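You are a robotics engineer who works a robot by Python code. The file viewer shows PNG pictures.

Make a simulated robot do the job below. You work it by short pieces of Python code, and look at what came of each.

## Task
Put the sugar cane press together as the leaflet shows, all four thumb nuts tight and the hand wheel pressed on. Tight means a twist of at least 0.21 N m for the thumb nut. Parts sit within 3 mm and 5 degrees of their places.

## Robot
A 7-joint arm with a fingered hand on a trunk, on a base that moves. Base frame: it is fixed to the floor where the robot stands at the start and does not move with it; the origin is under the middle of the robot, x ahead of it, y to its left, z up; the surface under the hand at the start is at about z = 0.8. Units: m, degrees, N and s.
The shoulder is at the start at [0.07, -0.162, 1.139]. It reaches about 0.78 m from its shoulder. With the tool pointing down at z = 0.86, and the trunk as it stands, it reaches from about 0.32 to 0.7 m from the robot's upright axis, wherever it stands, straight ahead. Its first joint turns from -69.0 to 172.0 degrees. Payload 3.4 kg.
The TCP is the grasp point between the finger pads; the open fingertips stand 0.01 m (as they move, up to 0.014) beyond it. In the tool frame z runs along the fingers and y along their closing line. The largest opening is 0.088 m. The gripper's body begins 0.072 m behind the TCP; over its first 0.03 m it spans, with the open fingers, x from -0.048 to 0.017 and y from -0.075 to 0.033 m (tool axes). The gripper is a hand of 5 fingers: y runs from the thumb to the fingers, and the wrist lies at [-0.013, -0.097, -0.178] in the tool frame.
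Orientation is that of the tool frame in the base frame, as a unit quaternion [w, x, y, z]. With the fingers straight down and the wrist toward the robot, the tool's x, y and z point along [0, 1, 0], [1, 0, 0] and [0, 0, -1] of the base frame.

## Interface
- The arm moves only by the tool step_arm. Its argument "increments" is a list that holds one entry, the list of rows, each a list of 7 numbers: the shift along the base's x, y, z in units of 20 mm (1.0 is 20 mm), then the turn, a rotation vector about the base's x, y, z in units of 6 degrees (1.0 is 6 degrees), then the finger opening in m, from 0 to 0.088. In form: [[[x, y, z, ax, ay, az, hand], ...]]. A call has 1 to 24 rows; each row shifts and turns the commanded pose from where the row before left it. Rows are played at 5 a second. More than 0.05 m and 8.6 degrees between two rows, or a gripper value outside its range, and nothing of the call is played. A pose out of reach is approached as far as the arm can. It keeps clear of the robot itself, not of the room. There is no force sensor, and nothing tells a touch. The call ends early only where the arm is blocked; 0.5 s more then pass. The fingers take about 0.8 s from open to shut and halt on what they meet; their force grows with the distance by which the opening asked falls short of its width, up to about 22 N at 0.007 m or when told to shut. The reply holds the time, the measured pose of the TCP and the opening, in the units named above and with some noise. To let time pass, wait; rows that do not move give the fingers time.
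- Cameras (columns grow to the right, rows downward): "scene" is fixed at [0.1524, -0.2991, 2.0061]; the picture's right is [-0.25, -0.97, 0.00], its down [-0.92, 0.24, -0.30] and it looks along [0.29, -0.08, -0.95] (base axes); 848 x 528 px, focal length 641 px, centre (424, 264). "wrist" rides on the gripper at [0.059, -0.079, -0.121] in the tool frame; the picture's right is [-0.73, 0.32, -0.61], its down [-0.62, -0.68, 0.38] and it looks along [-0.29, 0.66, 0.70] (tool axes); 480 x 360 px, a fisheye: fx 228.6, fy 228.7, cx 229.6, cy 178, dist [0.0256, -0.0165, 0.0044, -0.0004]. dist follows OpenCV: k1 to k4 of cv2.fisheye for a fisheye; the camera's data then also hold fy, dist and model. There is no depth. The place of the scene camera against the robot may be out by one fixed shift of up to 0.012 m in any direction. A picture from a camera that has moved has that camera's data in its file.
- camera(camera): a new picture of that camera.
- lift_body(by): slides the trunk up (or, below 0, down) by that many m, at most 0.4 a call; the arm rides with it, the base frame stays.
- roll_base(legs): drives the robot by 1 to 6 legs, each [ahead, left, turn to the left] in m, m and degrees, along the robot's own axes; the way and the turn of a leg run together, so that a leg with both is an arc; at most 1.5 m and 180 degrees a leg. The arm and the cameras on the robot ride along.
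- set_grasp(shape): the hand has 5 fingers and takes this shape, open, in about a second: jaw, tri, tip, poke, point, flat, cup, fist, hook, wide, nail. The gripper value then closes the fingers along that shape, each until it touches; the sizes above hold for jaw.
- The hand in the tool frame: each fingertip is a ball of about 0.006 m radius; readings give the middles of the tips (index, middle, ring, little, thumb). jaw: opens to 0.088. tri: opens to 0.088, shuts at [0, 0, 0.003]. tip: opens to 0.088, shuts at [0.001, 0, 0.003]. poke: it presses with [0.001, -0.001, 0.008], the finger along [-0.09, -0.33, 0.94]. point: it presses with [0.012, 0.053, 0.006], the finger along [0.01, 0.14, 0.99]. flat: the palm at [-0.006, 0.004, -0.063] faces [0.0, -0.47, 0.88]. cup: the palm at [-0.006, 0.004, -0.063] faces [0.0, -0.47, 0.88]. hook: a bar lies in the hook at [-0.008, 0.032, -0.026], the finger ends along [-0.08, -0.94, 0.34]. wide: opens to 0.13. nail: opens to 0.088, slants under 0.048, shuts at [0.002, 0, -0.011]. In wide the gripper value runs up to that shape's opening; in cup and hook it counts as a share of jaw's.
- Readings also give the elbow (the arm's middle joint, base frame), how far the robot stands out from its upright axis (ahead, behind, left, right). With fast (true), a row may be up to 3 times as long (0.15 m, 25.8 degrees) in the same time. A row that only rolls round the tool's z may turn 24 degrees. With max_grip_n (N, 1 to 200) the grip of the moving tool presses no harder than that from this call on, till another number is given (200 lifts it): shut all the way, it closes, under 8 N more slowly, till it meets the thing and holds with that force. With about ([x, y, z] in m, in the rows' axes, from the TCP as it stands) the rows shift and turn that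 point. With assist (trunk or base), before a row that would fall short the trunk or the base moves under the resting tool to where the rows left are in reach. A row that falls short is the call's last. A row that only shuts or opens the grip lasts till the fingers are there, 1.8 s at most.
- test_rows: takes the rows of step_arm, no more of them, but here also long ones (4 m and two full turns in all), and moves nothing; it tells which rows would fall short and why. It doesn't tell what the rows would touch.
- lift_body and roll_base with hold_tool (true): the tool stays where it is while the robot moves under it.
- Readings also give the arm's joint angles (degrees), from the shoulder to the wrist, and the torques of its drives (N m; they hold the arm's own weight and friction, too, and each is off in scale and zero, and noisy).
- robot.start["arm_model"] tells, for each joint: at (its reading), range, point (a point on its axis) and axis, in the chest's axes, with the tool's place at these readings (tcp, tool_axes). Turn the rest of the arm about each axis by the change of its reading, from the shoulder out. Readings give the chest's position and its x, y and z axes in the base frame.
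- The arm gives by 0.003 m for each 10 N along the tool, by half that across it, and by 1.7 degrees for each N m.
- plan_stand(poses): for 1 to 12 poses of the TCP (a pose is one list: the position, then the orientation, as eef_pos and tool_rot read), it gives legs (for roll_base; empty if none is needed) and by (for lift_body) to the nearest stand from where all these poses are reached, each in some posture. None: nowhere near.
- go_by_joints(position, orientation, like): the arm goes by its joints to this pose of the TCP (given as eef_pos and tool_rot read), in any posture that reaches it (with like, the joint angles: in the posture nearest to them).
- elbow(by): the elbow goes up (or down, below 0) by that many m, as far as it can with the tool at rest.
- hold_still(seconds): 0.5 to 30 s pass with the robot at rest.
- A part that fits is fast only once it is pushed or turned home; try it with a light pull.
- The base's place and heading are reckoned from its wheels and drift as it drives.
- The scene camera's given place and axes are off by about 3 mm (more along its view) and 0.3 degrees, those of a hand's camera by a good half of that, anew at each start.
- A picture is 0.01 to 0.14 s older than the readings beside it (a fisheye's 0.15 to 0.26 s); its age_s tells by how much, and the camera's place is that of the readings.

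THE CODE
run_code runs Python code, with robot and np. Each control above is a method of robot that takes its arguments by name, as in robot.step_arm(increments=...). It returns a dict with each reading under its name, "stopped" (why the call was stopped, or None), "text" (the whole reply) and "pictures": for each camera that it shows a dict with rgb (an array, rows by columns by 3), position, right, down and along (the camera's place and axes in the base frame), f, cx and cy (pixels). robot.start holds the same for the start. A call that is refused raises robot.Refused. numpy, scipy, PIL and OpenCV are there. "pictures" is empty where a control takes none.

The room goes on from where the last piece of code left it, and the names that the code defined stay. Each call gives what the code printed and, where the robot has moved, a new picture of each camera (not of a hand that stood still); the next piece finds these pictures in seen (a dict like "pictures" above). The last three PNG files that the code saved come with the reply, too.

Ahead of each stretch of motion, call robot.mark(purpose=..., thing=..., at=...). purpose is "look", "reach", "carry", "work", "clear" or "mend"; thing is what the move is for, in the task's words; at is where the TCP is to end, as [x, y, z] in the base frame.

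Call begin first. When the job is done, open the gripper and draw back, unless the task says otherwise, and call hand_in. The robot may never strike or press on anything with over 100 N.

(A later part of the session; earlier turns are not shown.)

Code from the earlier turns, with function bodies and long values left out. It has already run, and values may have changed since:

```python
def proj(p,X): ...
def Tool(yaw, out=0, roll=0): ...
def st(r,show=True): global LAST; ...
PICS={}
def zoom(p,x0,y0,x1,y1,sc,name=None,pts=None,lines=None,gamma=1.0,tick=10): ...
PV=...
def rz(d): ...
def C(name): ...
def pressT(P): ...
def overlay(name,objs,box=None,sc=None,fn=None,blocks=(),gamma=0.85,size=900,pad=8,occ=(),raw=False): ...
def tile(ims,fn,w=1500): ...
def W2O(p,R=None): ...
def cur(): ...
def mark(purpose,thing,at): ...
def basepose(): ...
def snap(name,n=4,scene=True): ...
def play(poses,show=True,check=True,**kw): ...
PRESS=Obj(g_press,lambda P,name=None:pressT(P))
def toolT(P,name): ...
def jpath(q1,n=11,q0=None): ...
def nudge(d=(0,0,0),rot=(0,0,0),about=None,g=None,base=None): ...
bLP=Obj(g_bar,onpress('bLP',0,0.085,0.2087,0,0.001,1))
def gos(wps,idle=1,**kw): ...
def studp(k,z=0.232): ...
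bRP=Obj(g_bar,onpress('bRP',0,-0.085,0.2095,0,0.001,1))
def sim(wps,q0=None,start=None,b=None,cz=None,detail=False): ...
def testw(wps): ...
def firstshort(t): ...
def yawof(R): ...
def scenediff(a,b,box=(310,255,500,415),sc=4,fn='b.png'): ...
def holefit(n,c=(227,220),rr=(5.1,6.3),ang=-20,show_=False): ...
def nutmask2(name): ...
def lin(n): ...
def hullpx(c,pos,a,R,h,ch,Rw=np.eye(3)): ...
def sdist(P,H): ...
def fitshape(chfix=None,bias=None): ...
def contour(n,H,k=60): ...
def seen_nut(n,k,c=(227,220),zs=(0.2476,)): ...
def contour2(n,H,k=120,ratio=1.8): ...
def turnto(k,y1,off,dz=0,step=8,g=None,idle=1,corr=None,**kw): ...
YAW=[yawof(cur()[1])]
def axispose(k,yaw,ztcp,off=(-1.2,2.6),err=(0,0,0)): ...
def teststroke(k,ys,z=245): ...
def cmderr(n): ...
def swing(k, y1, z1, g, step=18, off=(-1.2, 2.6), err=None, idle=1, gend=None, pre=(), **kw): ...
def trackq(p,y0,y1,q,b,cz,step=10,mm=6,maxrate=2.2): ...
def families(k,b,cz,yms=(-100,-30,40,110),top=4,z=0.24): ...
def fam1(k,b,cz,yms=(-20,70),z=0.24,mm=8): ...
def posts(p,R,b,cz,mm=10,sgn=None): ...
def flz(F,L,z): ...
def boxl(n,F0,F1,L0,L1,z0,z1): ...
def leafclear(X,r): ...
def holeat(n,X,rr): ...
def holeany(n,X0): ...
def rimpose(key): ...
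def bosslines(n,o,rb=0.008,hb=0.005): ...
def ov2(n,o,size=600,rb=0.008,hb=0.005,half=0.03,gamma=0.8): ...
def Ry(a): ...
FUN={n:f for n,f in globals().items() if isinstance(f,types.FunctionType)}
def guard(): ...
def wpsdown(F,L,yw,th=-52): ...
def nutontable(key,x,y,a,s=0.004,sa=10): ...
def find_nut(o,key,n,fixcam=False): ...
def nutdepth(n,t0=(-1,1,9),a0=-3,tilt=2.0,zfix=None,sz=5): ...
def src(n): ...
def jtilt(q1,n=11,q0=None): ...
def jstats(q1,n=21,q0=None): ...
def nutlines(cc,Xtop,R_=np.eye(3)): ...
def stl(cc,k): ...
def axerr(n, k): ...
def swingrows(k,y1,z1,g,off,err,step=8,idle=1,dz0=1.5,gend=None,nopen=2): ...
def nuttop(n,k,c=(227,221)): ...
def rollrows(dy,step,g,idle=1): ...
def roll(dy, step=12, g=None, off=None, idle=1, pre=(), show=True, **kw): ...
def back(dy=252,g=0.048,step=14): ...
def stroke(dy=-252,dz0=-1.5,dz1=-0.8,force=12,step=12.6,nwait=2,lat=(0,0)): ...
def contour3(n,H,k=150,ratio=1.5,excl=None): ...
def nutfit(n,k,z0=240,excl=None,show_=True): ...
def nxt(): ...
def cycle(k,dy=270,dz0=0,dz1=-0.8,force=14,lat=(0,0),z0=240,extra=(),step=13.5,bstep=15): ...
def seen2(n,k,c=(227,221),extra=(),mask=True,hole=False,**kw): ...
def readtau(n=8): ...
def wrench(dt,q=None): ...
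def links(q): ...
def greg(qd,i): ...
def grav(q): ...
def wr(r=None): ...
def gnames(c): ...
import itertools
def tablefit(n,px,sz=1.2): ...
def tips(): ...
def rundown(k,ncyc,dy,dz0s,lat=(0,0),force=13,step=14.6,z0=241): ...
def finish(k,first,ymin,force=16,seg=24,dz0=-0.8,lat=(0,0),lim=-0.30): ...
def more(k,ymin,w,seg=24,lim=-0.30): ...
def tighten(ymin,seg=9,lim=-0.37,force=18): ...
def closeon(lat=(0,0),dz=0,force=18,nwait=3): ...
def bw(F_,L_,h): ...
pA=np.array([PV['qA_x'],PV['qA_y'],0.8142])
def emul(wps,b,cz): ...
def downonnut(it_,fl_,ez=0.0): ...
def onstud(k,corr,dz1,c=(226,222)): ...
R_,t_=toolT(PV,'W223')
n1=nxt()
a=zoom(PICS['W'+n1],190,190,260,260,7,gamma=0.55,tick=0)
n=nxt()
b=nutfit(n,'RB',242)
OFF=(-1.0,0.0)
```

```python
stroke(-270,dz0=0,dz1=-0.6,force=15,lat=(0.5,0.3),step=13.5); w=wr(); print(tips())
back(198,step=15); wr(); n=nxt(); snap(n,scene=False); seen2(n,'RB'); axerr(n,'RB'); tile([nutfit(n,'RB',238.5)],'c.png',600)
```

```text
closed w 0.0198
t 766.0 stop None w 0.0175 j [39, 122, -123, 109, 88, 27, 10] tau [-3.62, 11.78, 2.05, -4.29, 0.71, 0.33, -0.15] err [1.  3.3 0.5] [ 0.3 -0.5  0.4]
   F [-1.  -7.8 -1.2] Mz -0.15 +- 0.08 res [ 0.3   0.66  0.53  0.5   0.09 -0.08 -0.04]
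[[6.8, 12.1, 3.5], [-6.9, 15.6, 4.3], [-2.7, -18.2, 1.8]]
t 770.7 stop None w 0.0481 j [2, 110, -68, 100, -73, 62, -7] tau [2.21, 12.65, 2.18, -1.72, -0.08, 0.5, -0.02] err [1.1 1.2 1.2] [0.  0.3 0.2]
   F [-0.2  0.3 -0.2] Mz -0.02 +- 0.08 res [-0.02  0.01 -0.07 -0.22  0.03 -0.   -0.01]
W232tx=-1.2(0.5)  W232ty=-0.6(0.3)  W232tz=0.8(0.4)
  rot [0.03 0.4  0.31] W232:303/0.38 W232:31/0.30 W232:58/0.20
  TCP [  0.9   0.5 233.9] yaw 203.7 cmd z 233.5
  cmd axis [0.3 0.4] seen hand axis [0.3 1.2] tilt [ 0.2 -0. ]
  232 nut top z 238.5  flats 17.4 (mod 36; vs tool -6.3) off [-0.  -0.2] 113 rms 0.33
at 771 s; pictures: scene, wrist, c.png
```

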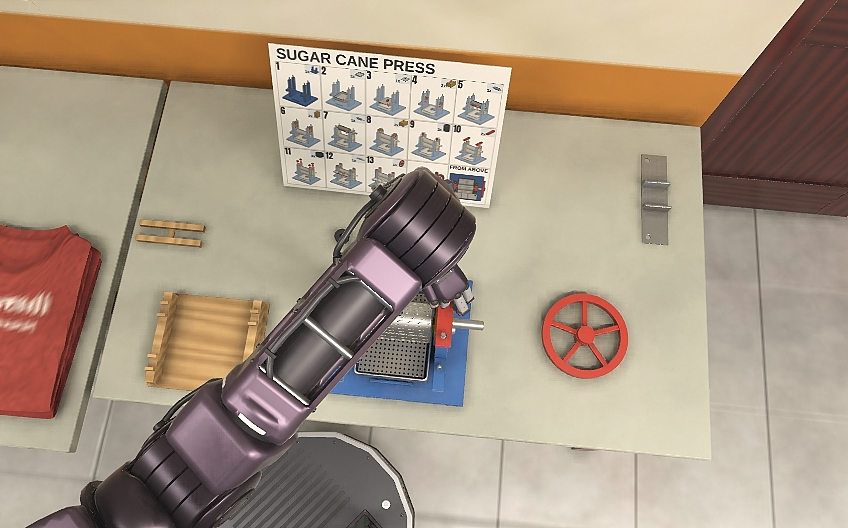

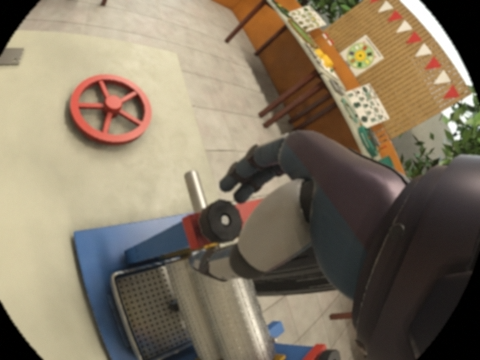

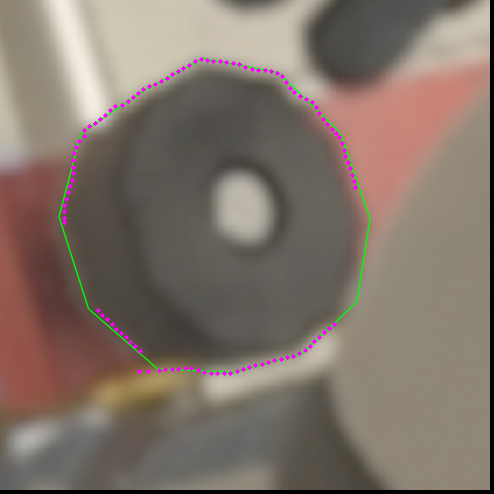

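```python
def closeon(lat=(0,0),dz=0,force=18,nwait=3,dyaw=0):
    d=pressT(PV)[0]@np.array([lat[0],lat[1],dz])*1e-3; p,R=cur(); YAW[0]+=dyaw
    play([(*W2O(p+d,rz(dyaw)@R),0.0)]*(nwait+1),check=False,show=False,max_grip_n=force); print('closed w',LAST['gripper_width'],tips()); return wr()
def tighten(ymin,lim=-0.34,force=18,b=0.0):
    m=0
    for i in range(12):
        if YAW[0]-4<ymin: print('range end'); break
        seg=16 if m>-0.14 else 11 if m>-0.24 else 8
        roll(-min(seg,YAW[0]-ymin),step=9,g=0.0,idle=0,show=False,max_grip_n=force); w=wr(); m=w[5]-b; print('   yaw',YAW[0],'w',LAST['gripper_width'],'tips',tips())
        if m<lim or LAST['gripper_width']<0.013 or abs(LAST['fingertips'][4][0])>0.0055 or LAST['fingertips'][0][1]<0.0102: break
    n=nxt(); snap(n,n=2,scene=False); tile([zoom(PICS['W'+n],190,190,260,260,7,gamma=0.55,tick=0)],'c.png',600); return w
FUN['tighten']=tighten; FUN['closeon']=closeon
closeon((-0.2,-0.9),0.3,dyaw=-4); w=tighten(80)
```

```text
closed w 0.0216 [[8.7, 16.4, 4.2], [-6.6, 17.9, 3.4], [-0.4, -19.5, 2.7]]
   F [ 0.3  0.1 -0.7] Mz 0.02 +- 0.08 res [-0.34  0.38 -0.16 -0.09  0.04 -0.03 -0.02]
   F [ 3.1  2.7 -2.7] Mz -0.21 +- 0.08 res [-0.66  0.01  0.02 -0.34  0.05 -0.   -0.02]
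   yaw 183 w 0.0189 tips [[7.0, 14.2, 2.8], [-7.9, 17.0, 3.5], [-2.3, -16.6, 2.4]]
   F [ 2.2  2.6 -3.4] Mz -0.25 +- 0.08 res [-0.59  0.06  0.04 -0.13  0.03 -0.01 -0.01]
   yaw 172 w 0.0185 tips [[7.7, 14.3, 2.8], [-7.9, 17.0, 3.5], [-1.9, -17.7, 1.5]]
   F [ 2.3  1.7 -2.8] Mz -0.28 +- 0.08 res [ 0.02  0.75 -0.45  0.32  0.04 -0.05 -0.02]
   yaw 164 w 0.0185 tips [[7.7, 14.3, 2.8], [-7.9, 17.0, 3.5], [-1.5, -16.9, 2.2]]
   F [ 2.7  0.7 -2.7] Mz -0.27 +- 0.08 res [ 0.07  0.2  -0.4  -0.13  0.05 -0.01 -0.02]
   yaw 156 w 0.0185 tips [[7.0, 13.2, 3.3], [-7.9, 17.0, 3.5], [0.3, -16.5, 1.9]]
   F [ 3.5  0.1 -2.2] Mz -0.36 +- 0.08 res [-0.   -0.06 -0.2  -0.19  0.03  0.   -0.01]
   yaw 148 w 0.0185 tips [[7.0, 13.2, 3.3], [-7.9, 17.0, 3.5], [0.3, -16.5, 1.9]]
at 777 s; pictures: scene, wrist, c.png
```

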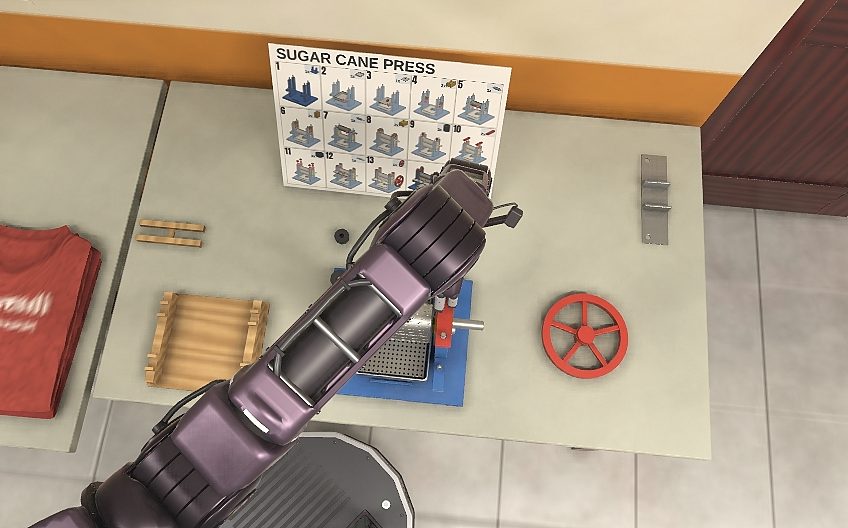

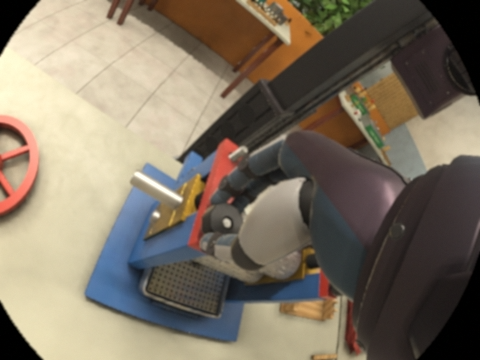

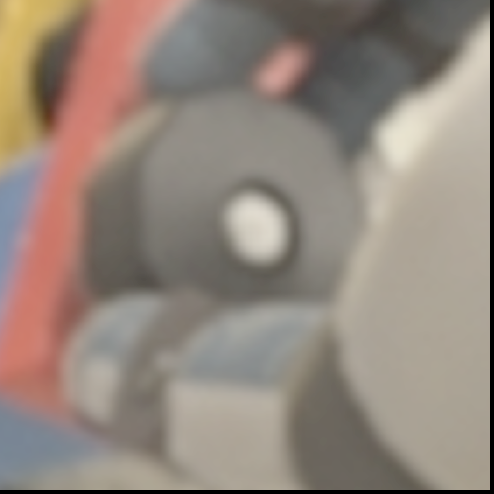

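```python
roll(-12,step=6,g=0.0,idle=0,show=False,max_grip_n=18); w=wr(); print(YAW[0],tips(),LAST['gripper_width'])
```

```text
F [ 4.7 -1.1 -1.9] Mz -0.36 +- 0.08 res [-0.09  0.19 -0.47 -0.07  0.06 -0.01 -0.03]
136 [[7.0, 13.2, 3.3], [-7.3, 17.6, 4.4], [0.3, -16.5, 1.9]] 0.0183
at 777 s; pictures: scene, wrist
```

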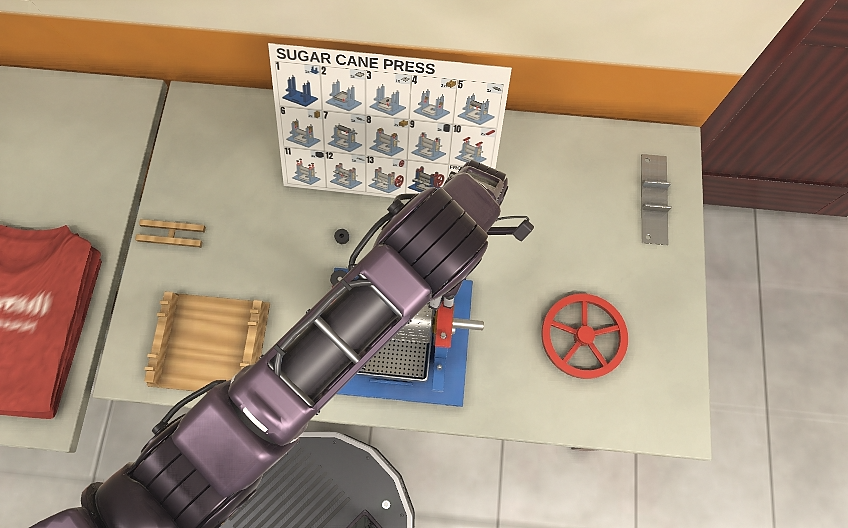

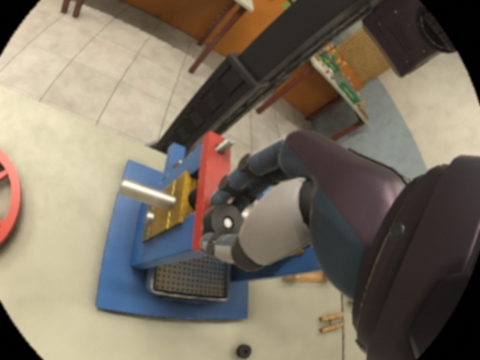

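```python
p,R=cur(); mark('clear','thumb nut',p+[0,0,0.04])
play([(*W2O(p,R),0.046)],show=False,check=False,max_grip_n=14); wr()
b0=basepose(); cz0=LAST['chest position'][2]; yA=286
for z_ in (0.0125,0.08,0.16):
    print(z_); 
    for x in posts(np.r_[pA[:2],0.8017+z_],Tool(yA),b0,cz0,sgn=1,mm=3)[::2]: print('   ',x)
wp=[(p+[0,0,0.03],Tool(142),0.044),(flz(0.55,-0.16,0.285),Tool(200),0.044),(flz(0.63,-0.05,0.265),Tool(255),0.044),(flz(0.667,-0.02,0.17),Tool(280),0.044),(pA+[0,0,0.035],Tool(yA),0.044)]
wret=[(pA,Tool(yA)),(flz(0.667,-0.02,0.17),Tool(280)),(flz(0.63,-0.05,0.275),Tool(262)),(flz(0.50,-0.19,0.29),Tool(255)),(*axispose('RF',260,270,OFF),),(*axispose('RF',262,238,OFF),)]+[(*axispose('RF',y,238,OFF),) for y in (180,100,30,-26)]
print(testw(wp+[(w[0],w[1],0.0) for w in wret])[:200]); print(sim(wp+wret[:1],detail=True))
```

```text
F [-0.2  0.2 -0.8] Mz -0.04 +- 0.08 res [-0.49  0.82 -0.54  0.41  0.08 -0.05 -0.03]
0.0125
    ([58, 48, -136, 56, -114, 45, -31], 10, 67, [0.46, -0.19, 1.23])
    ([50, 52, -115, 56, -124, 52, -37], 29, 53, [0.45, -0.21, 1.22])
    ([38, 54, -92, 56, -135, 58, -43], 23, 38, [0.43, -0.22, 1.2])
    ([27, 53, -68, 56, -145, 63, -50], 17, 21, [0.41, -0.23, 1.18])
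    ([18, 49, -47, 56, -155, 67, -58], 8, 4, [0.39, -0.23, 1.16])
0.08
    ([71, 60, -135, 76, -122, 55, -30], 11, 81, [0.47, -0.23, 1.29])
    ([55, 65, -107, 76, -131, 64, -37], 17, 78, [0.44, -0.26, 1.26])
    ([33, 65, -75, 76, -140, 71, -45], 9, 64, [0.42, -0.27, 1.24])
    ([16, 60, -46, 76, -149, 77, -54], 3, 45, [0.39, -0.28, 1.2])
0.16
    ([89, 71, -139, 91, -124, 67, -35], 8, 97, [0.45, -0.27, 1.34])
    ([56, 76, -95, 91, -132, 77, -43], 4, 97, [0.42, -0.3, 1.3])
would fall short: row 4, 5, 6, 7 (row 4: joint 1 at its end (1 is at the shoulder); short by 0.021 m and 5.0 degrees; another posture of the arm reaches the last pose; with assist the robot looks for 
    [  7 108 -82  78 -24  71   4] 10 100
    [  7 110 -80  79 -26  72   3] 9 114
    [  6 110 -76  81 -32  72   3] 9 118
    [  5 111 -71  84 -38  73   3] 8 124
    [  4 111 -67  86 -43  73   3] 8 130
    [  3 111 -62  89 -49  74   3] 7 138
    [  2 111 -58  91 -54  75   3] 6 146
    [  1 111 -55  94 -59  76   2] 5 150
    [  0 111 -51  97 -64  77   1] 4 147
    [ -1 111 -47  99 -69  79   0] 2 145
    [ -5 109 -40 100 -74  81  -2] 0 140
    [-13 109 -31 100 -78  81  -4] 0 138
    [-21 109 -22 101 -81  81  -7] 0 137
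    [-28 109 -15 101 -85  81 -10] 0 137
    [-35 110  -7 101 -89  81 -13] 0 139
    [-40 111  -2 101 -92  79 -17] 2 142
    [-45 114   2 101 -95  77 -21] 4 147
    [-52 115   5  99 -98  73 -22] 8 136
    [ -58  117    7   97 -100   69  -24] 8 126
    [ -64  118   10   95 -103   64  -25] 2 119
    [ -66  123    8   92 -104   57  -25] 0 132
    [ -66  128    5   90 -104   50  -24] 0 152
    [ -66  131    2   89 -105   44  -21] 0 168
    [ -66  133    1   87 -106   40  -17] 0 181
    [ -66  134    0   86 -109   38  -13] 0 193
    [ -66  135    0   86 -113   36   -9] 0 203
    [ -66  136    0   85 -117   34   -4] 0 212
    [ -66  136    0   84 -119   33   -1] 0 219
    [ -66  136    0   84 -121   32    2] 0 225
(array([ -66.    ,  136.4727,    0.4278,   83.5668, -120.988 ,   32.4305,    1.6313]), {'m': 0, 'c': 100, 'e': 292, 'l': 199})
at 780 s; pictures: scene, wrist
```

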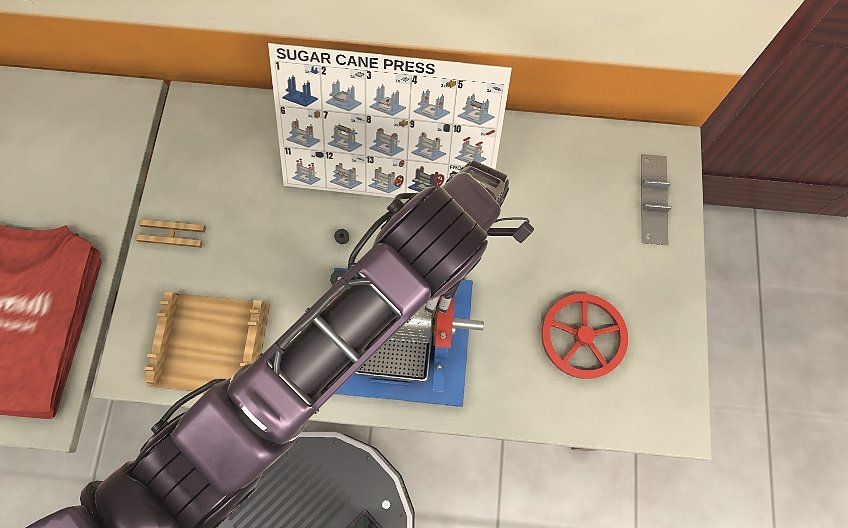

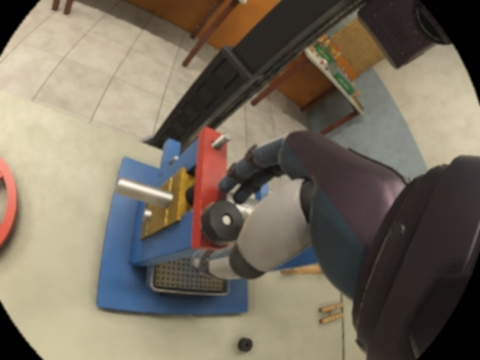

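```python
p,R=cur(); qup=sim([(p+[0,0,0.05],Tool(150))])[0]; print(qup.round())
for z_ in (0.06,0.10,0.14):
  for yaw in (250,268,286):
    for x in posts(np.r_[pA[:2],0.8017+z_],Tool(yaw),b0,cz0,sgn=1,mm=8)[::2]: print(z_,yaw,x[:3],jstats(x[0],q0=qup))
jpath([55,65,-107,76,-131,64,-37],q0=qup)
```

```text
[  7. 113. -78.  83. -31.  73.   1.]
0.06 250 ([66, 47, -139, 48, -80, 60, -31], 8, 111) {'dev': 148, 'sink': 20, 'clear': -56, 'tilt': 9, 'leaf': 106}
0.06 250 ([59, 50, -119, 48, -95, 67, -31], 14, 109) {'dev': 125, 'sink': 11, 'clear': -58, 'tilt': 8, 'leaf': 107}
0.06 268 ([65, 54, -130, 61, -105, 58, -30], 16, 96) {'dev': 139, 'sink': 13, 'clear': -52, 'tilt': 8, 'leaf': 129}
0.06 268 ([53, 57, -107, 61, -117, 66, -33], 14, 86) {'dev': 117, 'sink': 3, 'clear': -59, 'tilt': 7, 'leaf': 129}
0.06 286 ([66, 58, -132, 71, -122, 54, -31], 14, 80) {'dev': 145, 'sink': 10, 'clear': -55, 'tilt': 7, 'leaf': 154}
0.06 286 ([51, 62, -106, 71, -131, 62, -38], 19, 68) {'dev': 122, 'sink': 1, 'clear': -56, 'tilt': 7, 'leaf': 152}
0.06 286 ([33, 62, -76, 71, -140, 69, -45], 12, 52) {'dev': 96, 'sink': 0, 'clear': -54, 'tilt': 7, 'leaf': 151}
0.1 250 ([73, 54, -134, 60, -90, 66, -26], 12, 111) {'dev': 137, 'sink': 26, 'clear': -59, 'tilt': 11, 'leaf': 126}
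0.1 268 ([75, 58, -136, 72, -106, 62, -28], 10, 96) {'dev': 139, 'sink': 22, 'clear': -61, 'tilt': 11, 'leaf': 152}
0.1 268 ([61, 63, -110, 72, -117, 71, -32], 9, 96) {'dev': 116, 'sink': 10, 'clear': -54, 'tilt': 9, 'leaf': 150}
0.1 286 ([69, 65, -125, 80, -126, 62, -34], 19, 81) {'dev': 134, 'sink': 14, 'clear': -51, 'tilt': 9, 'leaf': 170}
0.1 286 ([46, 68, -91, 80, -135, 70, -41], 10, 81) {'dev': 108, 'sink': 3, 'clear': -59, 'tilt': 9, 'leaf': 169}
0.14 268 ([80, 65, -131, 80, -111, 70, -29], 10, 103) {'dev': 131, 'sink': 29, 'clear': -62, 'tilt': 12, 'leaf': 169}
0.14 286 ([82, 69, -134, 88, -125, 66, -34], 13, 89) {'dev': 137, 'sink': 29, 'clear': -57, 'tilt': 12, 'leaf': 188}
   [ 0.514 -0.239  1.086] clear 133 tcp -2
   [ 0.507 -0.249  1.054] clear 100 tcp -32
   [ 0.504 -0.253  1.022] clear 68 tcp -37
   [ 0.507 -0.25   0.992] clear 41 tcp -47
   [ 0.516 -0.24   0.963] clear 25 tcp -57
   [ 0.531 -0.224  0.937] clear 33 tcp -46
   [ 0.551 -0.199  0.914] clear 41 tcp -15
   [ 0.577 -0.167  0.897] clear 34 tcp 20
   [ 0.606 -0.126  0.885] clear 33 tcp 33
   [ 0.636 -0.077  0.881] clear 49 tcp 29
   [ 0.667 -0.021  0.886] clear 82 tcp 34
at 780 s; pictures: none, as the robot has not moved
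```

```python
p,R=cur()
def pathA(y1,y2,z2,L2,F1=0.63):
    return [(p+[0,0,0.03],Tool(142),0.044),(flz(F1,-0.23,0.265),Tool(y1),0.044),(flz(0.675,L2,z2),Tool(y2),0.044),(flz(0.675,-0.08,0.09),Tool(278),0.044),(pA+[0,0,0.035],Tool(yA),0.044)]
for y1,y2,z2,L2 in itertools.product((200,230),(245,262),(0.14,0.18),(-0.2,-0.15)):
    wp=pathA(y1,y2,z2,L2)
    wret=[(pA,Tool(yA)),wp[3],(wp[2][0],Tool(270)),(flz(0.63,-0.23,0.275),Tool(262)),(flz(0.50,-0.235,0.29),Tool(258)),(*axispose('RF',260,270,OFF),),(*axispose('RF',262,238,OFF),)]+[(*axispose('RF',y,238,OFF),) for y in (180,100,30,-26)]
    q_,inf=sim(wp+wret[:1]); print(y1,y2,z2,L2,(firstshort(testw(wp+[(w[0],w[1],0.0) for w in wret])) or 'OK')[:70],q_.round(),inf)
```

```text
200 245 0.14 -0.2 would fall short: row 3, 4, 5, 6, 7, 8 (row 3: joint 1 at its end (1 i [ -66.  136.    0.   84. -121.   32.    2.] {'m': 0, 'c': 100, 'e': 292, 'l': 144}
200 245 0.14 -0.15 would fall short: row 3, 4, 5, 6, 7, 8 (row 3: joint 1 at its end (1 i [ -66.  136.    0.   84. -121.   32.    2.] {'m': 0, 'c': 100, 'e': 292, 'l': 149}
200 245 0.18 -0.2 would fall short: row 4, 5, 6, 7, 8 (row 4: joint 1 at its end (1 is a [ -66.  136.    0.   84. -121.   32.    2.] {'m': 0, 'c': 100, 'e': 292, 'l': 150}
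200 245 0.18 -0.15 would fall short: row 3, 4, 5, 6, 7, 8 (row 3: joint 1 at its end (1 i [ -66.  136.    0.   84. -121.   32.    2.] {'m': 0, 'c': 100, 'e': 292, 'l': 154}
200 262 0.14 -0.2 would fall short: row 3, 4, 5, 6, 7, 8 (row 3: joint 1 at its end (1 i [ -66.  136.    0.   84. -121.   32.    2.] {'m': 0, 'c': 100, 'e': 292, 'l': 154}
200 262 0.14 -0.15 would fall short: row 3, 4, 5, 6, 7, 8 (row 3: joint 1 at its end (1 i [ -66.  136.    0.   84. -121.   32.    2.] {'m': 0, 'c': 100, 'e': 292, 'l': 158}
200 262 0.18 -0.2 would fall short: row 4, 5, 6, 7, 8 (row 4: joint 1 at its end (1 is a [ -66.  136.    0.   84. -121.   32.    2.] {'m': 0, 'c': 100, 'e': 292, 'l': 166}
200 262 0.18 -0.15 would fall short: row 4, 5, 6, 7, 8 (row 4: joint 1 at its end (1 is a [ -66.  136.    0.   84. -121.   32.    2.] {'m': 0, 'c': 100, 'e': 292, 'l': 170}
230 245 0.14 -0.2 would fall short: row 16 (row 16: joint 2 at its end (1 is at the shou [  20.   50.  -51.   56. -153.   67.  -56.] {'m': 1, 'c': 8, 'e': 0, 'l': 129}
230 245 0.14 -0.15 would fall short: row 3, 4, 5, 6, 7, 8 (row 3: joint 1 at its end (1 i [  25.   52.  -63.   56. -147.   64.  -52.] {'m': 0, 'c': 16, 'e': 13, 'l': 129}
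230 245 0.18 -0.2 would fall short: row 16 (row 16: joint 2 at its end (1 is at the shou [  19.   49.  -49.   56. -154.   67.  -57.] {'m': 1, 'c': 7, 'e': 0, 'l': 132}
230 245 0.18 -0.15 would fall short: row 3, 4, 5, 6, 7, 8 (row 3: joint 1 at its end (1 i [  26.   52.  -65.   56. -146.   64.  -51.] {'m': 0, 'c': 18, 'e': 22, 'l': 132}
230 262 0.14 -0.2 would fall short: row 16 (row 16: joint 2 at its end (1 is at the shou [  19.   49.  -50.   56. -154.   67.  -56.] {'m': 1, 'c': 7, 'e': 0, 'l': 132}
230 262 0.14 -0.15 would fall short: row 16 (row 16: joint 2 at its end (1 is at the shou [  19.   49.  -48.   56. -155.   67.  -57.] {'m': 1, 'c': 6, 'e': 0, 'l': 132}
230 262 0.18 -0.2 would fall short: row 16 (row 16: joint 2 at its end (1 is at the shou [  19.   49.  -48.   56. -154.   67.  -57.] {'m': 1, 'c': 6, 'e': 0, 'l': 132}
230 262 0.18 -0.15 would fall short: row 16 (row 16: joint 2 at its end (1 is at the shou [  18.   49.  -46.   56. -156.   67.  -58.] {'m': 1, 'c': 5, 'e': 0, 'l': 132}
at 780 s; pictures: scene, wrist
```

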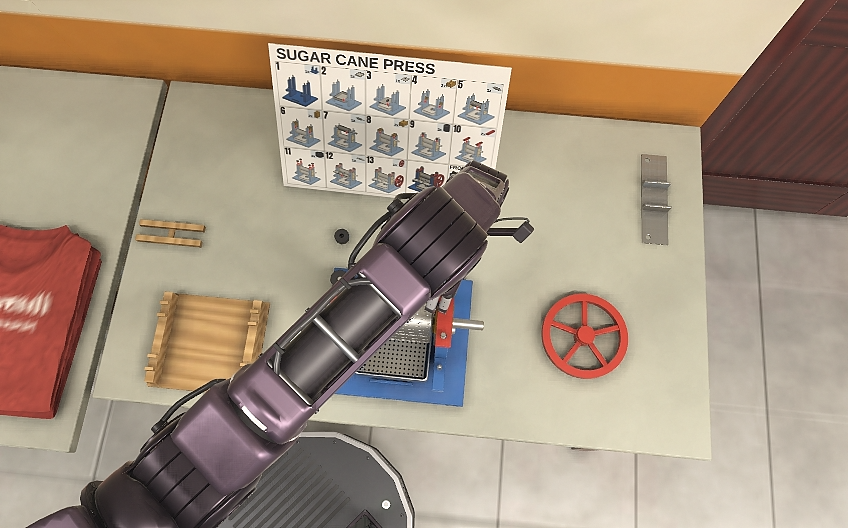

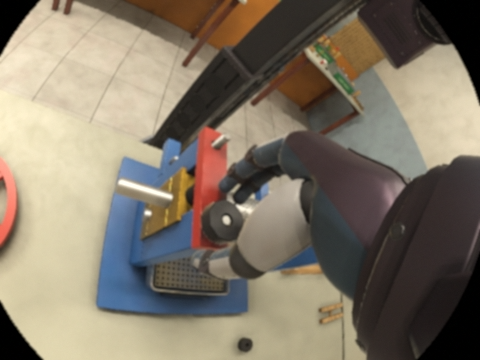

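```python
wp=[(p+[0,0,0.03],Tool(142),0.044),(flz(0.56,-0.24,0.275),Tool(200),0.044),(flz(0.63,-0.235,0.26),Tool(236),0.044),(flz(0.675,-0.19,0.17),Tool(258),0.044),(flz(0.678,-0.09,0.10),Tool(276),0.044),(pA+[0,0,0.035],Tool(yA),0.044)]
print(testw(wp)[:50]); print(sim(wp,detail=True))
```

```text
every row is in reach
fingertips at the last pose,
    [  7 108 -82  78 -24  71   4] 10 100
    [  7 110 -80  79 -26  72   3] 9 114
    [  6 110 -77  79 -31  73   1] 8 117
    [  6 110 -74  80 -37  74  -1] 7 120
    [  5 110 -71  81 -42  74  -3] 7 123
    [  4 110 -69  82 -47  75  -5] 6 126
    [  3 110 -66  83 -52  74  -8] 7 129
    [  3 110 -64  85 -57  74 -10] 7 132
    [  2 111 -63  87 -61  73 -13] 8 134
    [  2 111 -62  89 -66  72 -15] 9 137
    [  1 110 -59  88 -71  72 -19] 9 139
    [  0 109 -57  88 -76  72 -22] 9 141
    [ -1 108 -55  87 -81  71 -26] 10 143
    [ -2 107 -53  87 -86  70 -30] 11 146
    [ -2 106 -52  86 -90  69 -34] 12 148
    [ -3 103 -49  85 -95  69 -35] 12 141
    [  -4   99  -45   83 -101   70  -36] 11 136
    [  -4   94  -42   81 -107   71  -39] 10 134
    [  -4   89  -40   79 -113   72  -42] 9 132
    [  -2   84  -38   76 -119   73  -46] 8 125
    [   1   81  -38   76 -124   74  -47] 7 111
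    [   3   77  -38   76 -129   75  -48] 6 98
    [   6   74  -38   76 -134   76  -49] 5 88
    [   8   70  -39   75 -138   76  -51] 5 76
    [  10   66  -41   73 -142   76  -53] 5 63
    [  12   64  -42   72 -145   76  -54] 5 51
    [  13   61  -43   71 -147   75  -54] 6 40
    [  15   58  -44   69 -150   74  -55] 7 30
    [  16   55  -46   67 -153   73  -56] 8 23
(array([  16.2902,   54.8755,  -45.7085,   67.0884, -152.6675,   73.2969,  -56.0022]), {'m': 5, 'c': 23, 'e': 0, 'l': 149})
at 780 s; pictures: scene, wrist
```

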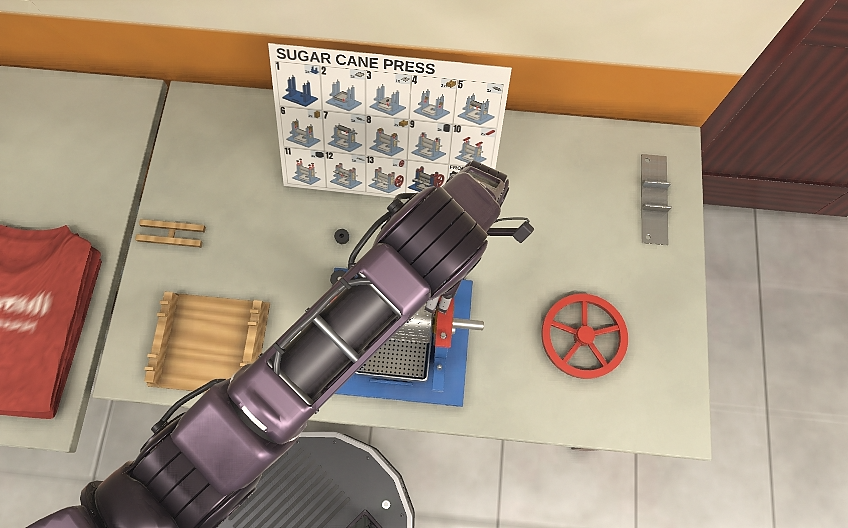

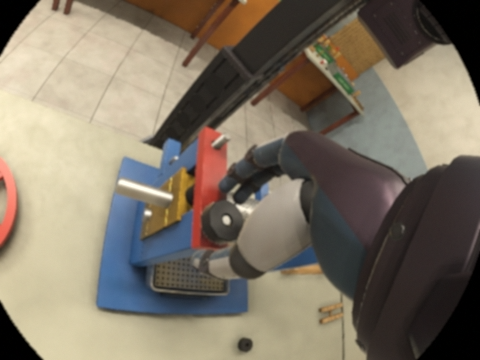

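```python
mark('reach','thumb nut',pA)
gos(wp[:5],idle=0,v=0.035,w=8.2,vend=0.015); print(sim([(pA+[0,0,0.035],Tool(yA)),(pA,Tool(yA))],detail=True))
n=nxt(); snap(n,scene=False); u=proj(C('W'+n),pA+[0,0,0.003]); print(u)
```

```text
t 784.9 stop None pos [0.5987, -0.3316, 0.9043] q [0.001, 0.999, 0.039, -0.001] w 0.0436 
  j [14.0, 69.1, -47.5, 75.2, -139.0, 75.5, -50.0] tau [4.78, 11.68, 4.23, 0.32, -0.39, 0.19, 0.04] elb [0.3816, -0.3122, 1.2387] base [0.0653, 0.0175, 28.5] cz 1.361
  rows 20 err mm [-0.6 -0.2  2.6] deg [-0.12  0.11 -0.36]
    [  15   66  -48   74 -142   75  -51] 6 56
    [  17   63  -49   72 -145   74  -52] 7 45
    [  18   60  -51   70 -147   73  -53] 8 35
    [  19   56  -52   67 -150   72  -54] 9 28
    [  20   53  -52   62 -151   69  -54] 12 17
    [  20   50  -53   56 -152   66  -55] 12 9
(array([  20.449 ,   50.2234,  -52.8057,   56.0159, -152.0995,   66.2831,  -55.264 ]), {'m': 6, 'c': 9, 'e': 0, 'l': 132})
[121.9668 291.831 ]
at 785 s; pictures: scene, wrist
```

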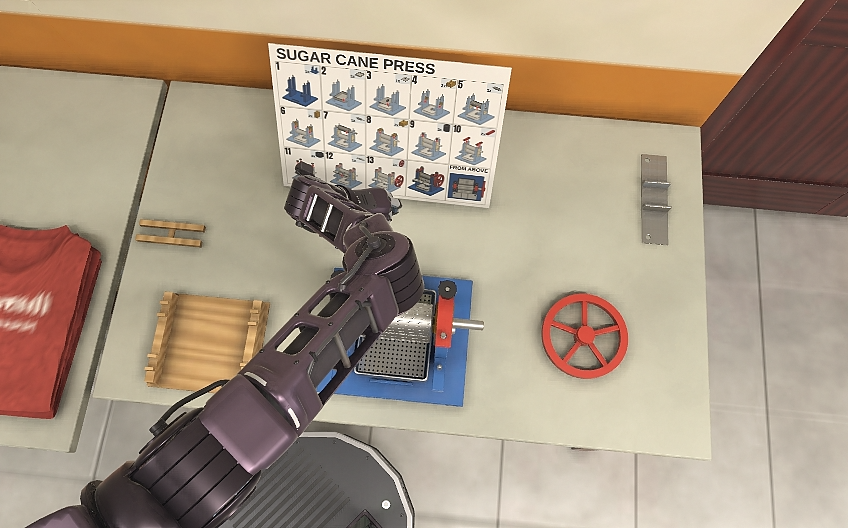

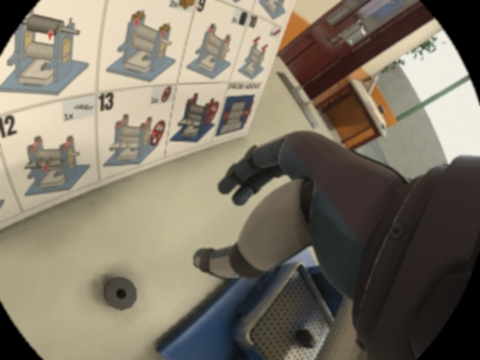

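```python
it_,fl_=tablefit(n,(121,293)); nA_=n
p,R=cur()
for x in posts(p,R,basepose(),LAST['chest position'][2],sgn=1,mm=3): print(x, sim([(pA+[0,0,0.035],Tool(yA)),(pA,Tool(yA))],q0=x[0])[1])
```

```text
234 nut at [ 0.6162 -0.2496  0.8097] dz 3.9 in tool [ 18.2 -67.1  94.1] flats vs tool 9.0 142 rms 0.49
([77, 66, -144, 73, -113, 52, -33], 3, 76, [0.46, -0.26, 1.31]) {'m': 3, 'c': 70, 'e': 0, 'l': 132}
([70, 69, -130, 73, -118, 56, -35], 17, 76, [0.44, -0.27, 1.3]) {'m': 17, 'c': 63, 'e': 0, 'l': 132}
([59, 71, -113, 73, -123, 61, -38], 20, 76, [0.43, -0.28, 1.29]) {'m': 21, 'c': 53, 'e': 0, 'l': 132}
([45, 72, -93, 73, -127, 65, -42], 15, 76, [0.42, -0.29, 1.27]) {'m': 16, 'c': 40, 'e': 0, 'l': 132}
([31, 72, -73, 73, -132, 69, -45], 12, 74, [0.41, -0.3, 1.26]) {'m': 12, 'c': 26, 'e': 0, 'l': 132}
([19, 70, -55, 73, -137, 73, -49], 8, 68, [0.39, -0.3, 1.24]) {'m': 8, 'c': 14, 'e': 0, 'l': 132}
([10, 67, -41, 73, -142, 76, -53], 4, 62, [0.38, -0.3, 1.23]) {'m': 5, 'c': 5, 'e': 0, 'l': 132}
at 785 s; pictures: c.png
```

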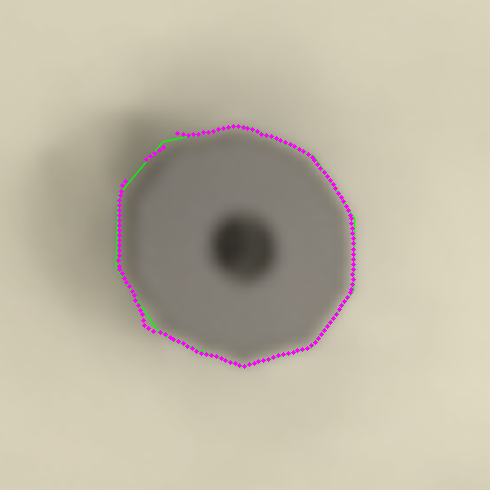

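```python
mark('reach','thumb nut',pA)
r=st(robot.elbow(by=0.045))
yA=285; q_,inf=sim([(pA+[0,0,0.035],Tool(yA)),(pA,Tool(yA))]); print(q_.round(),inf)
if inf['c']>30:
    gos([(pA+[0,0,0.035],Tool(yA),0.044)],idle=2,v=0.025,vend=0.012); n=nxt(); snap(n,scene=False); u=proj(C('W'+n),pA+[0,0,0.003]); it_,fl_=tablefit(n,u); print(sim([(pA,Tool(yA))]))
```

```text
t 786.2 stop None pos [0.599, -0.3314, 0.9044] q [0.001, 0.999, 0.039, 0.0] w 0.0436 
  j [50.5, 73.0, -99.8, 75.6, -126.1, 65.3, -39.8] tau [5.95, 7.67, 3.76, -1.11, -0.28, 0.38, -0.06] elb [0.4169, -0.3004, 1.2842] base [0.0653, 0.0175, 28.5] cz 1.3585
[  44.   54. -102.   56. -129.   56.  -40.] {'m': 16, 'c': 45, 'e': 0, 'l': 131}
t 787.5 stop None pos [0.6111, -0.2656, 0.852] q [0.001, 0.993, 0.12, 0.0] w 0.0436 
  j [49.6, 61.0, -104.0, 69.6, -131.0, 62.2, -37.0] tau [7.63, 7.36, 3.02, -0.68, -0.37, 0.3, 0.04] elb [0.4383, -0.2552, 1.241] base [0.0653, 0.0175, 28.5] cz 1.358
  rows 6 err mm [ 0.4 -1.   2.8] deg [-0.11 -0.01 -0.05]
235 nut at [ 0.6168 -0.2489  0.8054] dz -0.4 in tool [ 1.2 -2.7 43.6] flats vs tool 0.4 130 rms 0.25
(array([  44.9502,   53.6493, -104.0105,   56.5597, -128.4393,   55.7203,  -39.21  ]), {'m': 22, 'c': 47, 'e': 0, 'l': 131})
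at 788 s; pictures: scene, wrist, c.png
```

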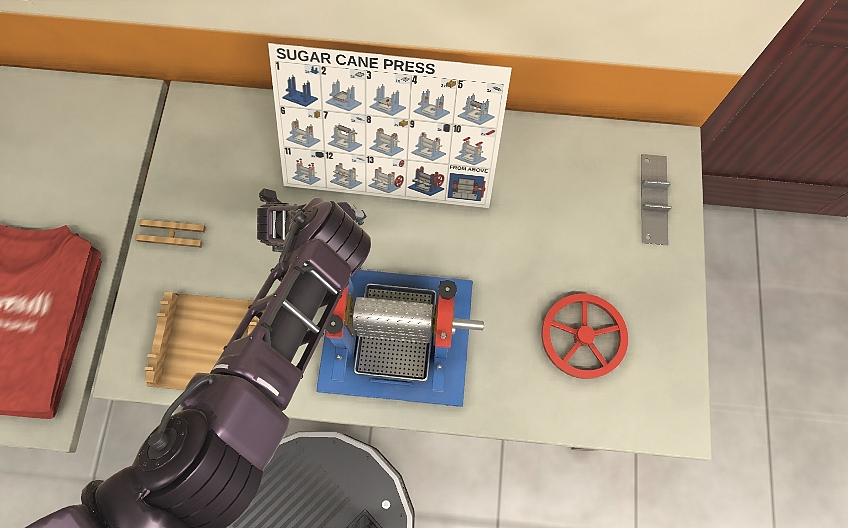

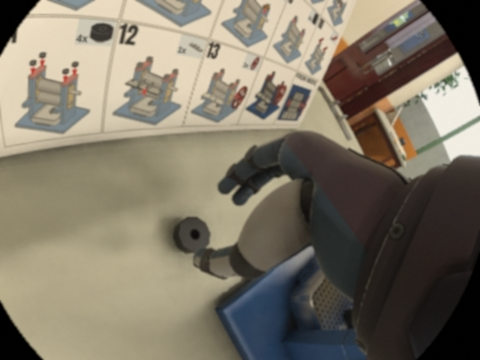

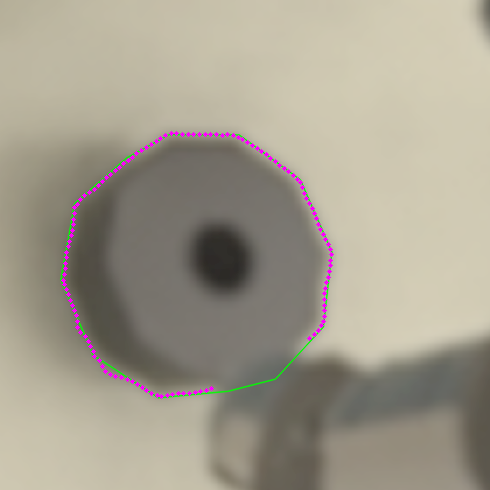

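```python
it_,fl_=downonnut(it_,0.0,ez=0.8)
```

```text
{'m': 22, 'c': 49, 'e': 0, 'l': 131}
t 788.8 stop None pos [0.6117, -0.2604, 0.8163] q [0.0, 0.993, 0.12, 0.0] w 0.0436 
  j [45.6, 54.2, -103.7, 58.7, -129.5, 57.4, -38.0] tau [8.54, 7.52, 2.39, -0.77, -0.41, 0.39, 0.03] elb [0.4375, -0.228, 1.2098] base [0.0653, 0.0175, 28.5] cz 1.358
  rows 6 err mm [-0.2  0.6  1.5] deg [ 0.    0.   -0.05]
236 nut at [ 0.616  -0.2502  0.8059] dz 0.1 in tool [-1.8  2.7  9.8] flats vs tool 0.3 119 rms 0.38
at 789 s; pictures: scene, wrist, c.png
```

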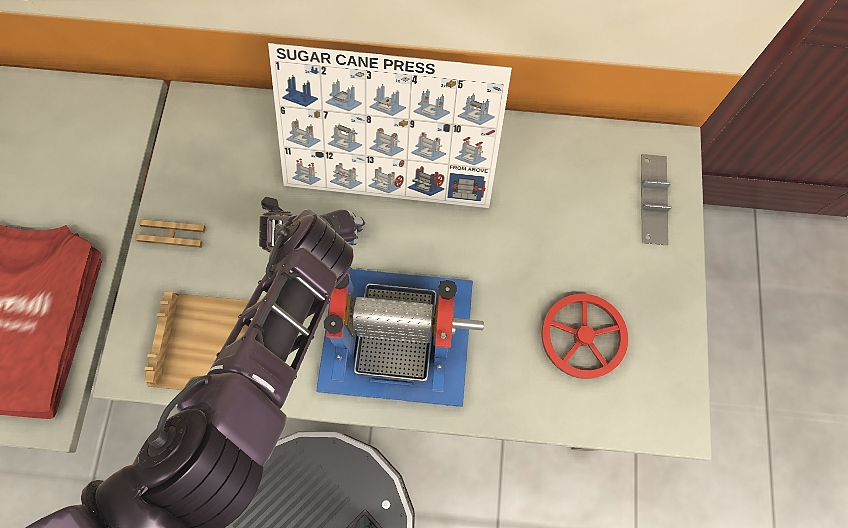

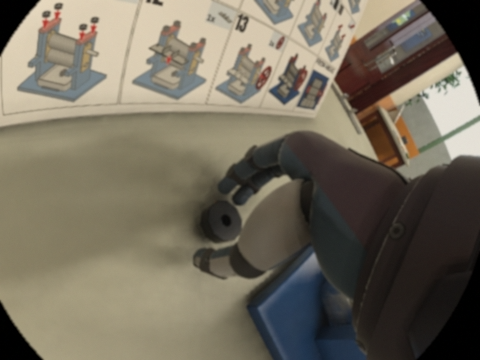

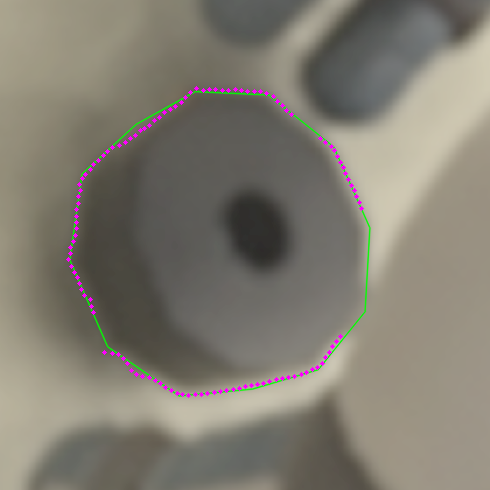

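```python
p,R=cur(); pg=p+R@np.array([-0.8,1.8,1.3])*1e-3
play([(*W2O(pg,R),0.044)]+[(*W2O(pg,R),0.0)]*4,check=False,max_grip_n=12); print(tips())
OFF=(-1.5,0.3); ERR=(0.5,0.3,1.2)
for yS in (262,250):
    wret=[(pg+[0,0,0.04],R,0.0),(flz(0.675,-0.08,0.11),Tool(280),0.0),(flz(0.665,-0.18,0.20),Tool(272),0.0),(flz(0.61,-0.22,0.285),Tool(265),0.0),(flz(0.50,-0.235,0.29),Tool(yS-2),0.0),(*axispose('RF',yS,275,OFF,ERR),0.0),(*axispose('RF',yS,256,OFF,ERR),0.0)]
    for ye in (-35,-25,-10):
        print(yS,ye,firstshort(testw(wret+[(*axispose('RF',y,238,OFF),0.0) for y in (yS,180,100,30,ye,30,100,180,yS)])))
print(sim(wret))
```

```text
t 790.9 stop None pos [0.6112, -0.2636, 0.8159] q [0.001, 0.993, 0.12, 0.0] w 0.0199 
  j [45.4, 54.2, -103.7, 58.4, -129.5, 57.1, -38.1] tau [7.78, 6.86, 2.48, -1.32, -0.31, 0.19, 0.01] elb [0.4393, -0.2299, 1.2099] base [0.0653, 0.0175, 28.5] cz 1.358
  rows 5 err mm [-0.4 -0.6  2.4] deg [-0.11 -0.01 -0.05]
[[7.6, 14.4, 3.6], [-8.3, 15.3, 3.4], [0.2, -18.5, 2.7]]
262 -35 would fall short: row 12 (row 12: joint 2 at its end (1 is at the shoulder); short by 0.001 m and 36.0 degrees; another posture of the arm reaches the last pose; with assist the robot looks for a place from which the rows are in r
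262 -25 would fall short: row 12 (row 12: joint 2 at its end (1 is at the shoulder); short by 0.001 m and 30.0 degrees; another posture of the arm reaches the last pose; with assist the robot looks for a place from which the rows are in r
262 -10 would fall short: row 12 (row 12: joint 2 at its end (1 is at the shoulder); short by 0.001 m and 15.0 degrees; another posture of the arm reaches the last pose; with assist the robot looks for a place from which the rows are in r
250 -35 would fall short: row 12 (row 12: joint 2 at its end (1 is at the shoulder); short by 0.001 m and 36.0 degrees; another posture of the arm reaches the last pose; with assist the robot looks for a place from which the rows are in r
250 -25 would fall short: row 12 (row 12: joint 2 at its end (1 is at the shoulder); short by 0.0 m and 30.0 degrees; another posture of the arm reaches the last pose; with assist the robot looks for a place from which the rows are in rea
250 -10 would fall short: row 12 (row 12: joint 2 at its end (1 is at the shoulder); short by 0.0 m and 15.0 degrees; another posture of the arm reaches the last pose; with assist the robot looks for a place from which the rows are in rea
(array([  53.265 ,  123.8037, -109.5783,  134.3242, -128.4669,   75.8813,  -14.5693]), {'m': 0, 'c': 56, 'e': 1, 'l': 142})
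at 791 s; pictures: scene, wrist
```

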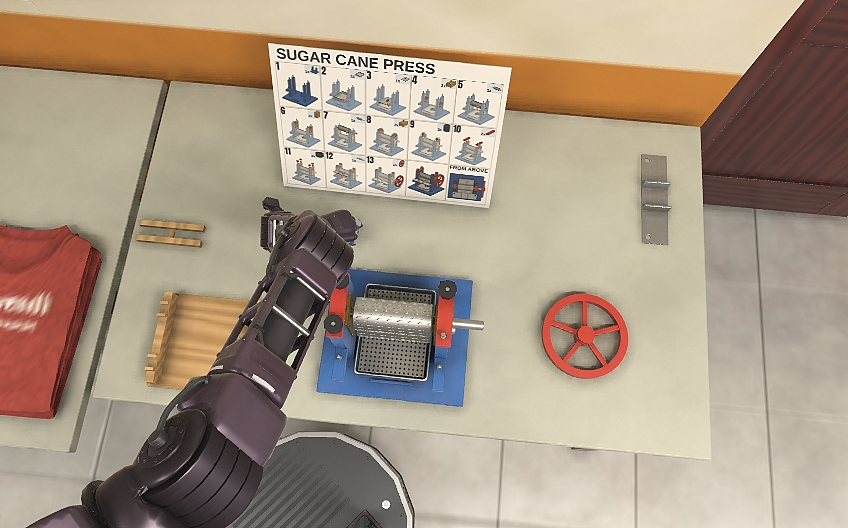

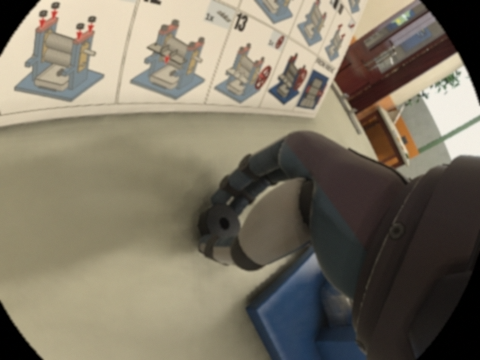

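```python
yS=258
wret=[(pg+[0,0,0.04],R,0.0),(flz(0.675,-0.08,0.11),Tool(280),0.0),(flz(0.665,-0.18,0.20),Tool(272),0.0),(flz(0.61,-0.22,0.28),Tool(265),0.0),(flz(0.50,-0.235,0.285),Tool(yS),0.0),(*axispose('RF',yS,275,OFF,ERR),0.0),(*axispose('RF',yS,262,OFF,ERR),0.0)]
mark('carry','thumb nut',axispose('RF',yS,256,OFF,ERR)[0])
gos(wret,idle=0,v=0.035,v0=0.008,vend=0.008); YAW[0]=yS; p,R=cur()
for x in posts(p,R,basepose(),LAST['chest position'][2],sgn=1,mm=3):
    tq=trackq(axispose('RF',yS,238,OFF)[0],yS,-50,x[0],basepose(),LAST['chest position'][2],step=15,mm=4); print(x,tq[-1][0])
```

```text
t 795.3 stop None pos [0.3273, -0.381, 1.0649] q [0.0, 0.994, -0.113, 0.0] w 0.0194 
  j [34.7, 123.3, -101.8, 138.2, -135.8, 66.7, -9.1] tau [-1.54, 8.21, 2.39, -0.18, -0.11, 0.48, 0.01] elb [0.257, -0.3735, 1.4786] base [0.0653, 0.0175, 28.5] cz 1.3589
  rows 17 err mm [0.1 2.3 2.4] deg [0.  0.  0.2]
([-26, 125, -71, 137, -150, 42, 27], 7, 110, [0.4, -0.28, 1.5]) -42.0
([-14, 123, -77, 137, -145, 46, 18], 7, 110, [0.37, -0.3, 1.5]) -42.0
([-1, 122, -83, 137, -141, 51, 10], 7, 110, [0.35, -0.32, 1.5]) 3.0
([12, 122, -90, 137, -138, 56, 2], 7, 110, [0.32, -0.34, 1.49]) 18.0
([24, 122, -97, 137, -136, 61, -5], 7, 110, [0.29, -0.36, 1.49]) 18.0
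([37, 123, -103, 137, -135, 67, -11], 7, 110, [0.26, -0.37, 1.47]) 33.0
([49, 125, -109, 137, -135, 72, -17], 7, 110, [0.23, -0.38, 1.46]) 243.0
([59, 128, -113, 137, -135, 78, -23], 3, 110, [0.2, -0.39, 1.43]) 258
at 795 s; pictures: scene, wrist
```

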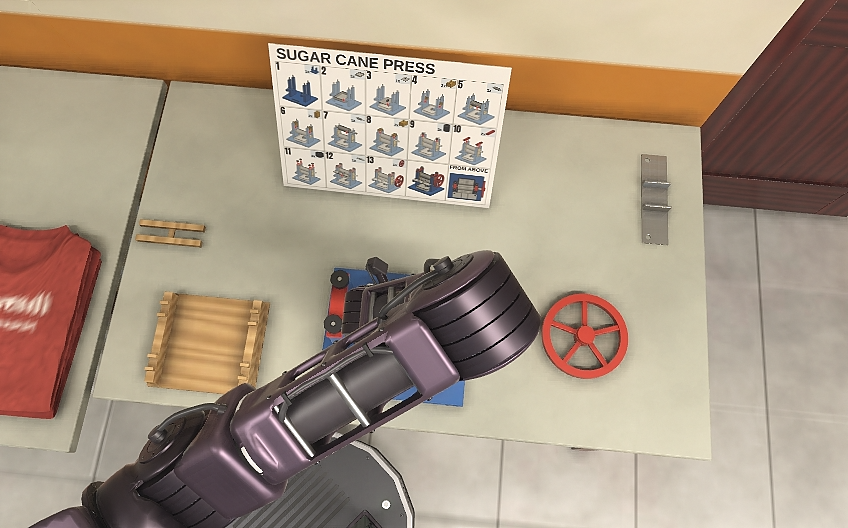

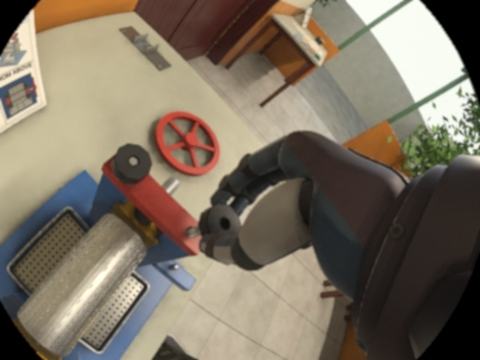

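```python
r=st(robot.elbow(by=0.04))
for ye in (-40,-30,-20,-10,0):
    print(ye,firstshort(testw([(*axispose('RF',y,238,OFF),0.0) for y in (yS,180,100,30,ye,30,100,180,yS)])))
n=nxt(); snap(n,scene=False); z=seen2(n,'RF',hole=True,c=(226,222)); axerr(n,'RF'); a=nutdepth(n)
tile([a,overlay('W'+n,[PRESS,bLP,bRP],box=(80,130,310,340),sc=3.5)],'c.png',1400)
```

```text
t 796.7 stop None pos [0.3266, -0.3818, 1.0636] q [0.0, 0.994, -0.113, 0.0] w 0.0194 
  j [-3.4, 122.9, -81.8, 138.4, -141.9, 51.0, 11.4] tau [1.21, 11.0, 0.15, 0.11, 0.09, 0.41, -0.05] elb [0.3452, -0.3244, 1.5022] base [0.0653, 0.0175, 28.5] cz 1.3581
-40 None
-30 None
-20 None
-10 None
0 None
W237tx=2.1(0.5)  W237ty=-2.2(0.7)  W237tz=0.6(0.6)
  rot [ 0.48 -0.11  0.11] W237:217/0.79 W237:200/0.63
  237 hole px [224.8 222.8] 0.99 nut top z 263.7 off [-0.7  0.4] | TCP [  1.4   1.4 262.8] yaw 257.9 cmd z 260.8 w 0.0194
  cmd axis [-0.5 -0.3] seen hand axis [-0.1  0.9] tilt [0.3 0.4]
237 in hand [-0.7 -1.2  7.3 -6.  -0.  -0.8] sd z 0.9 35 rms 0.41 boss bottom [-35.6 -82.5 250.8]
at 797 s; pictures: scene, wrist, c.png
```

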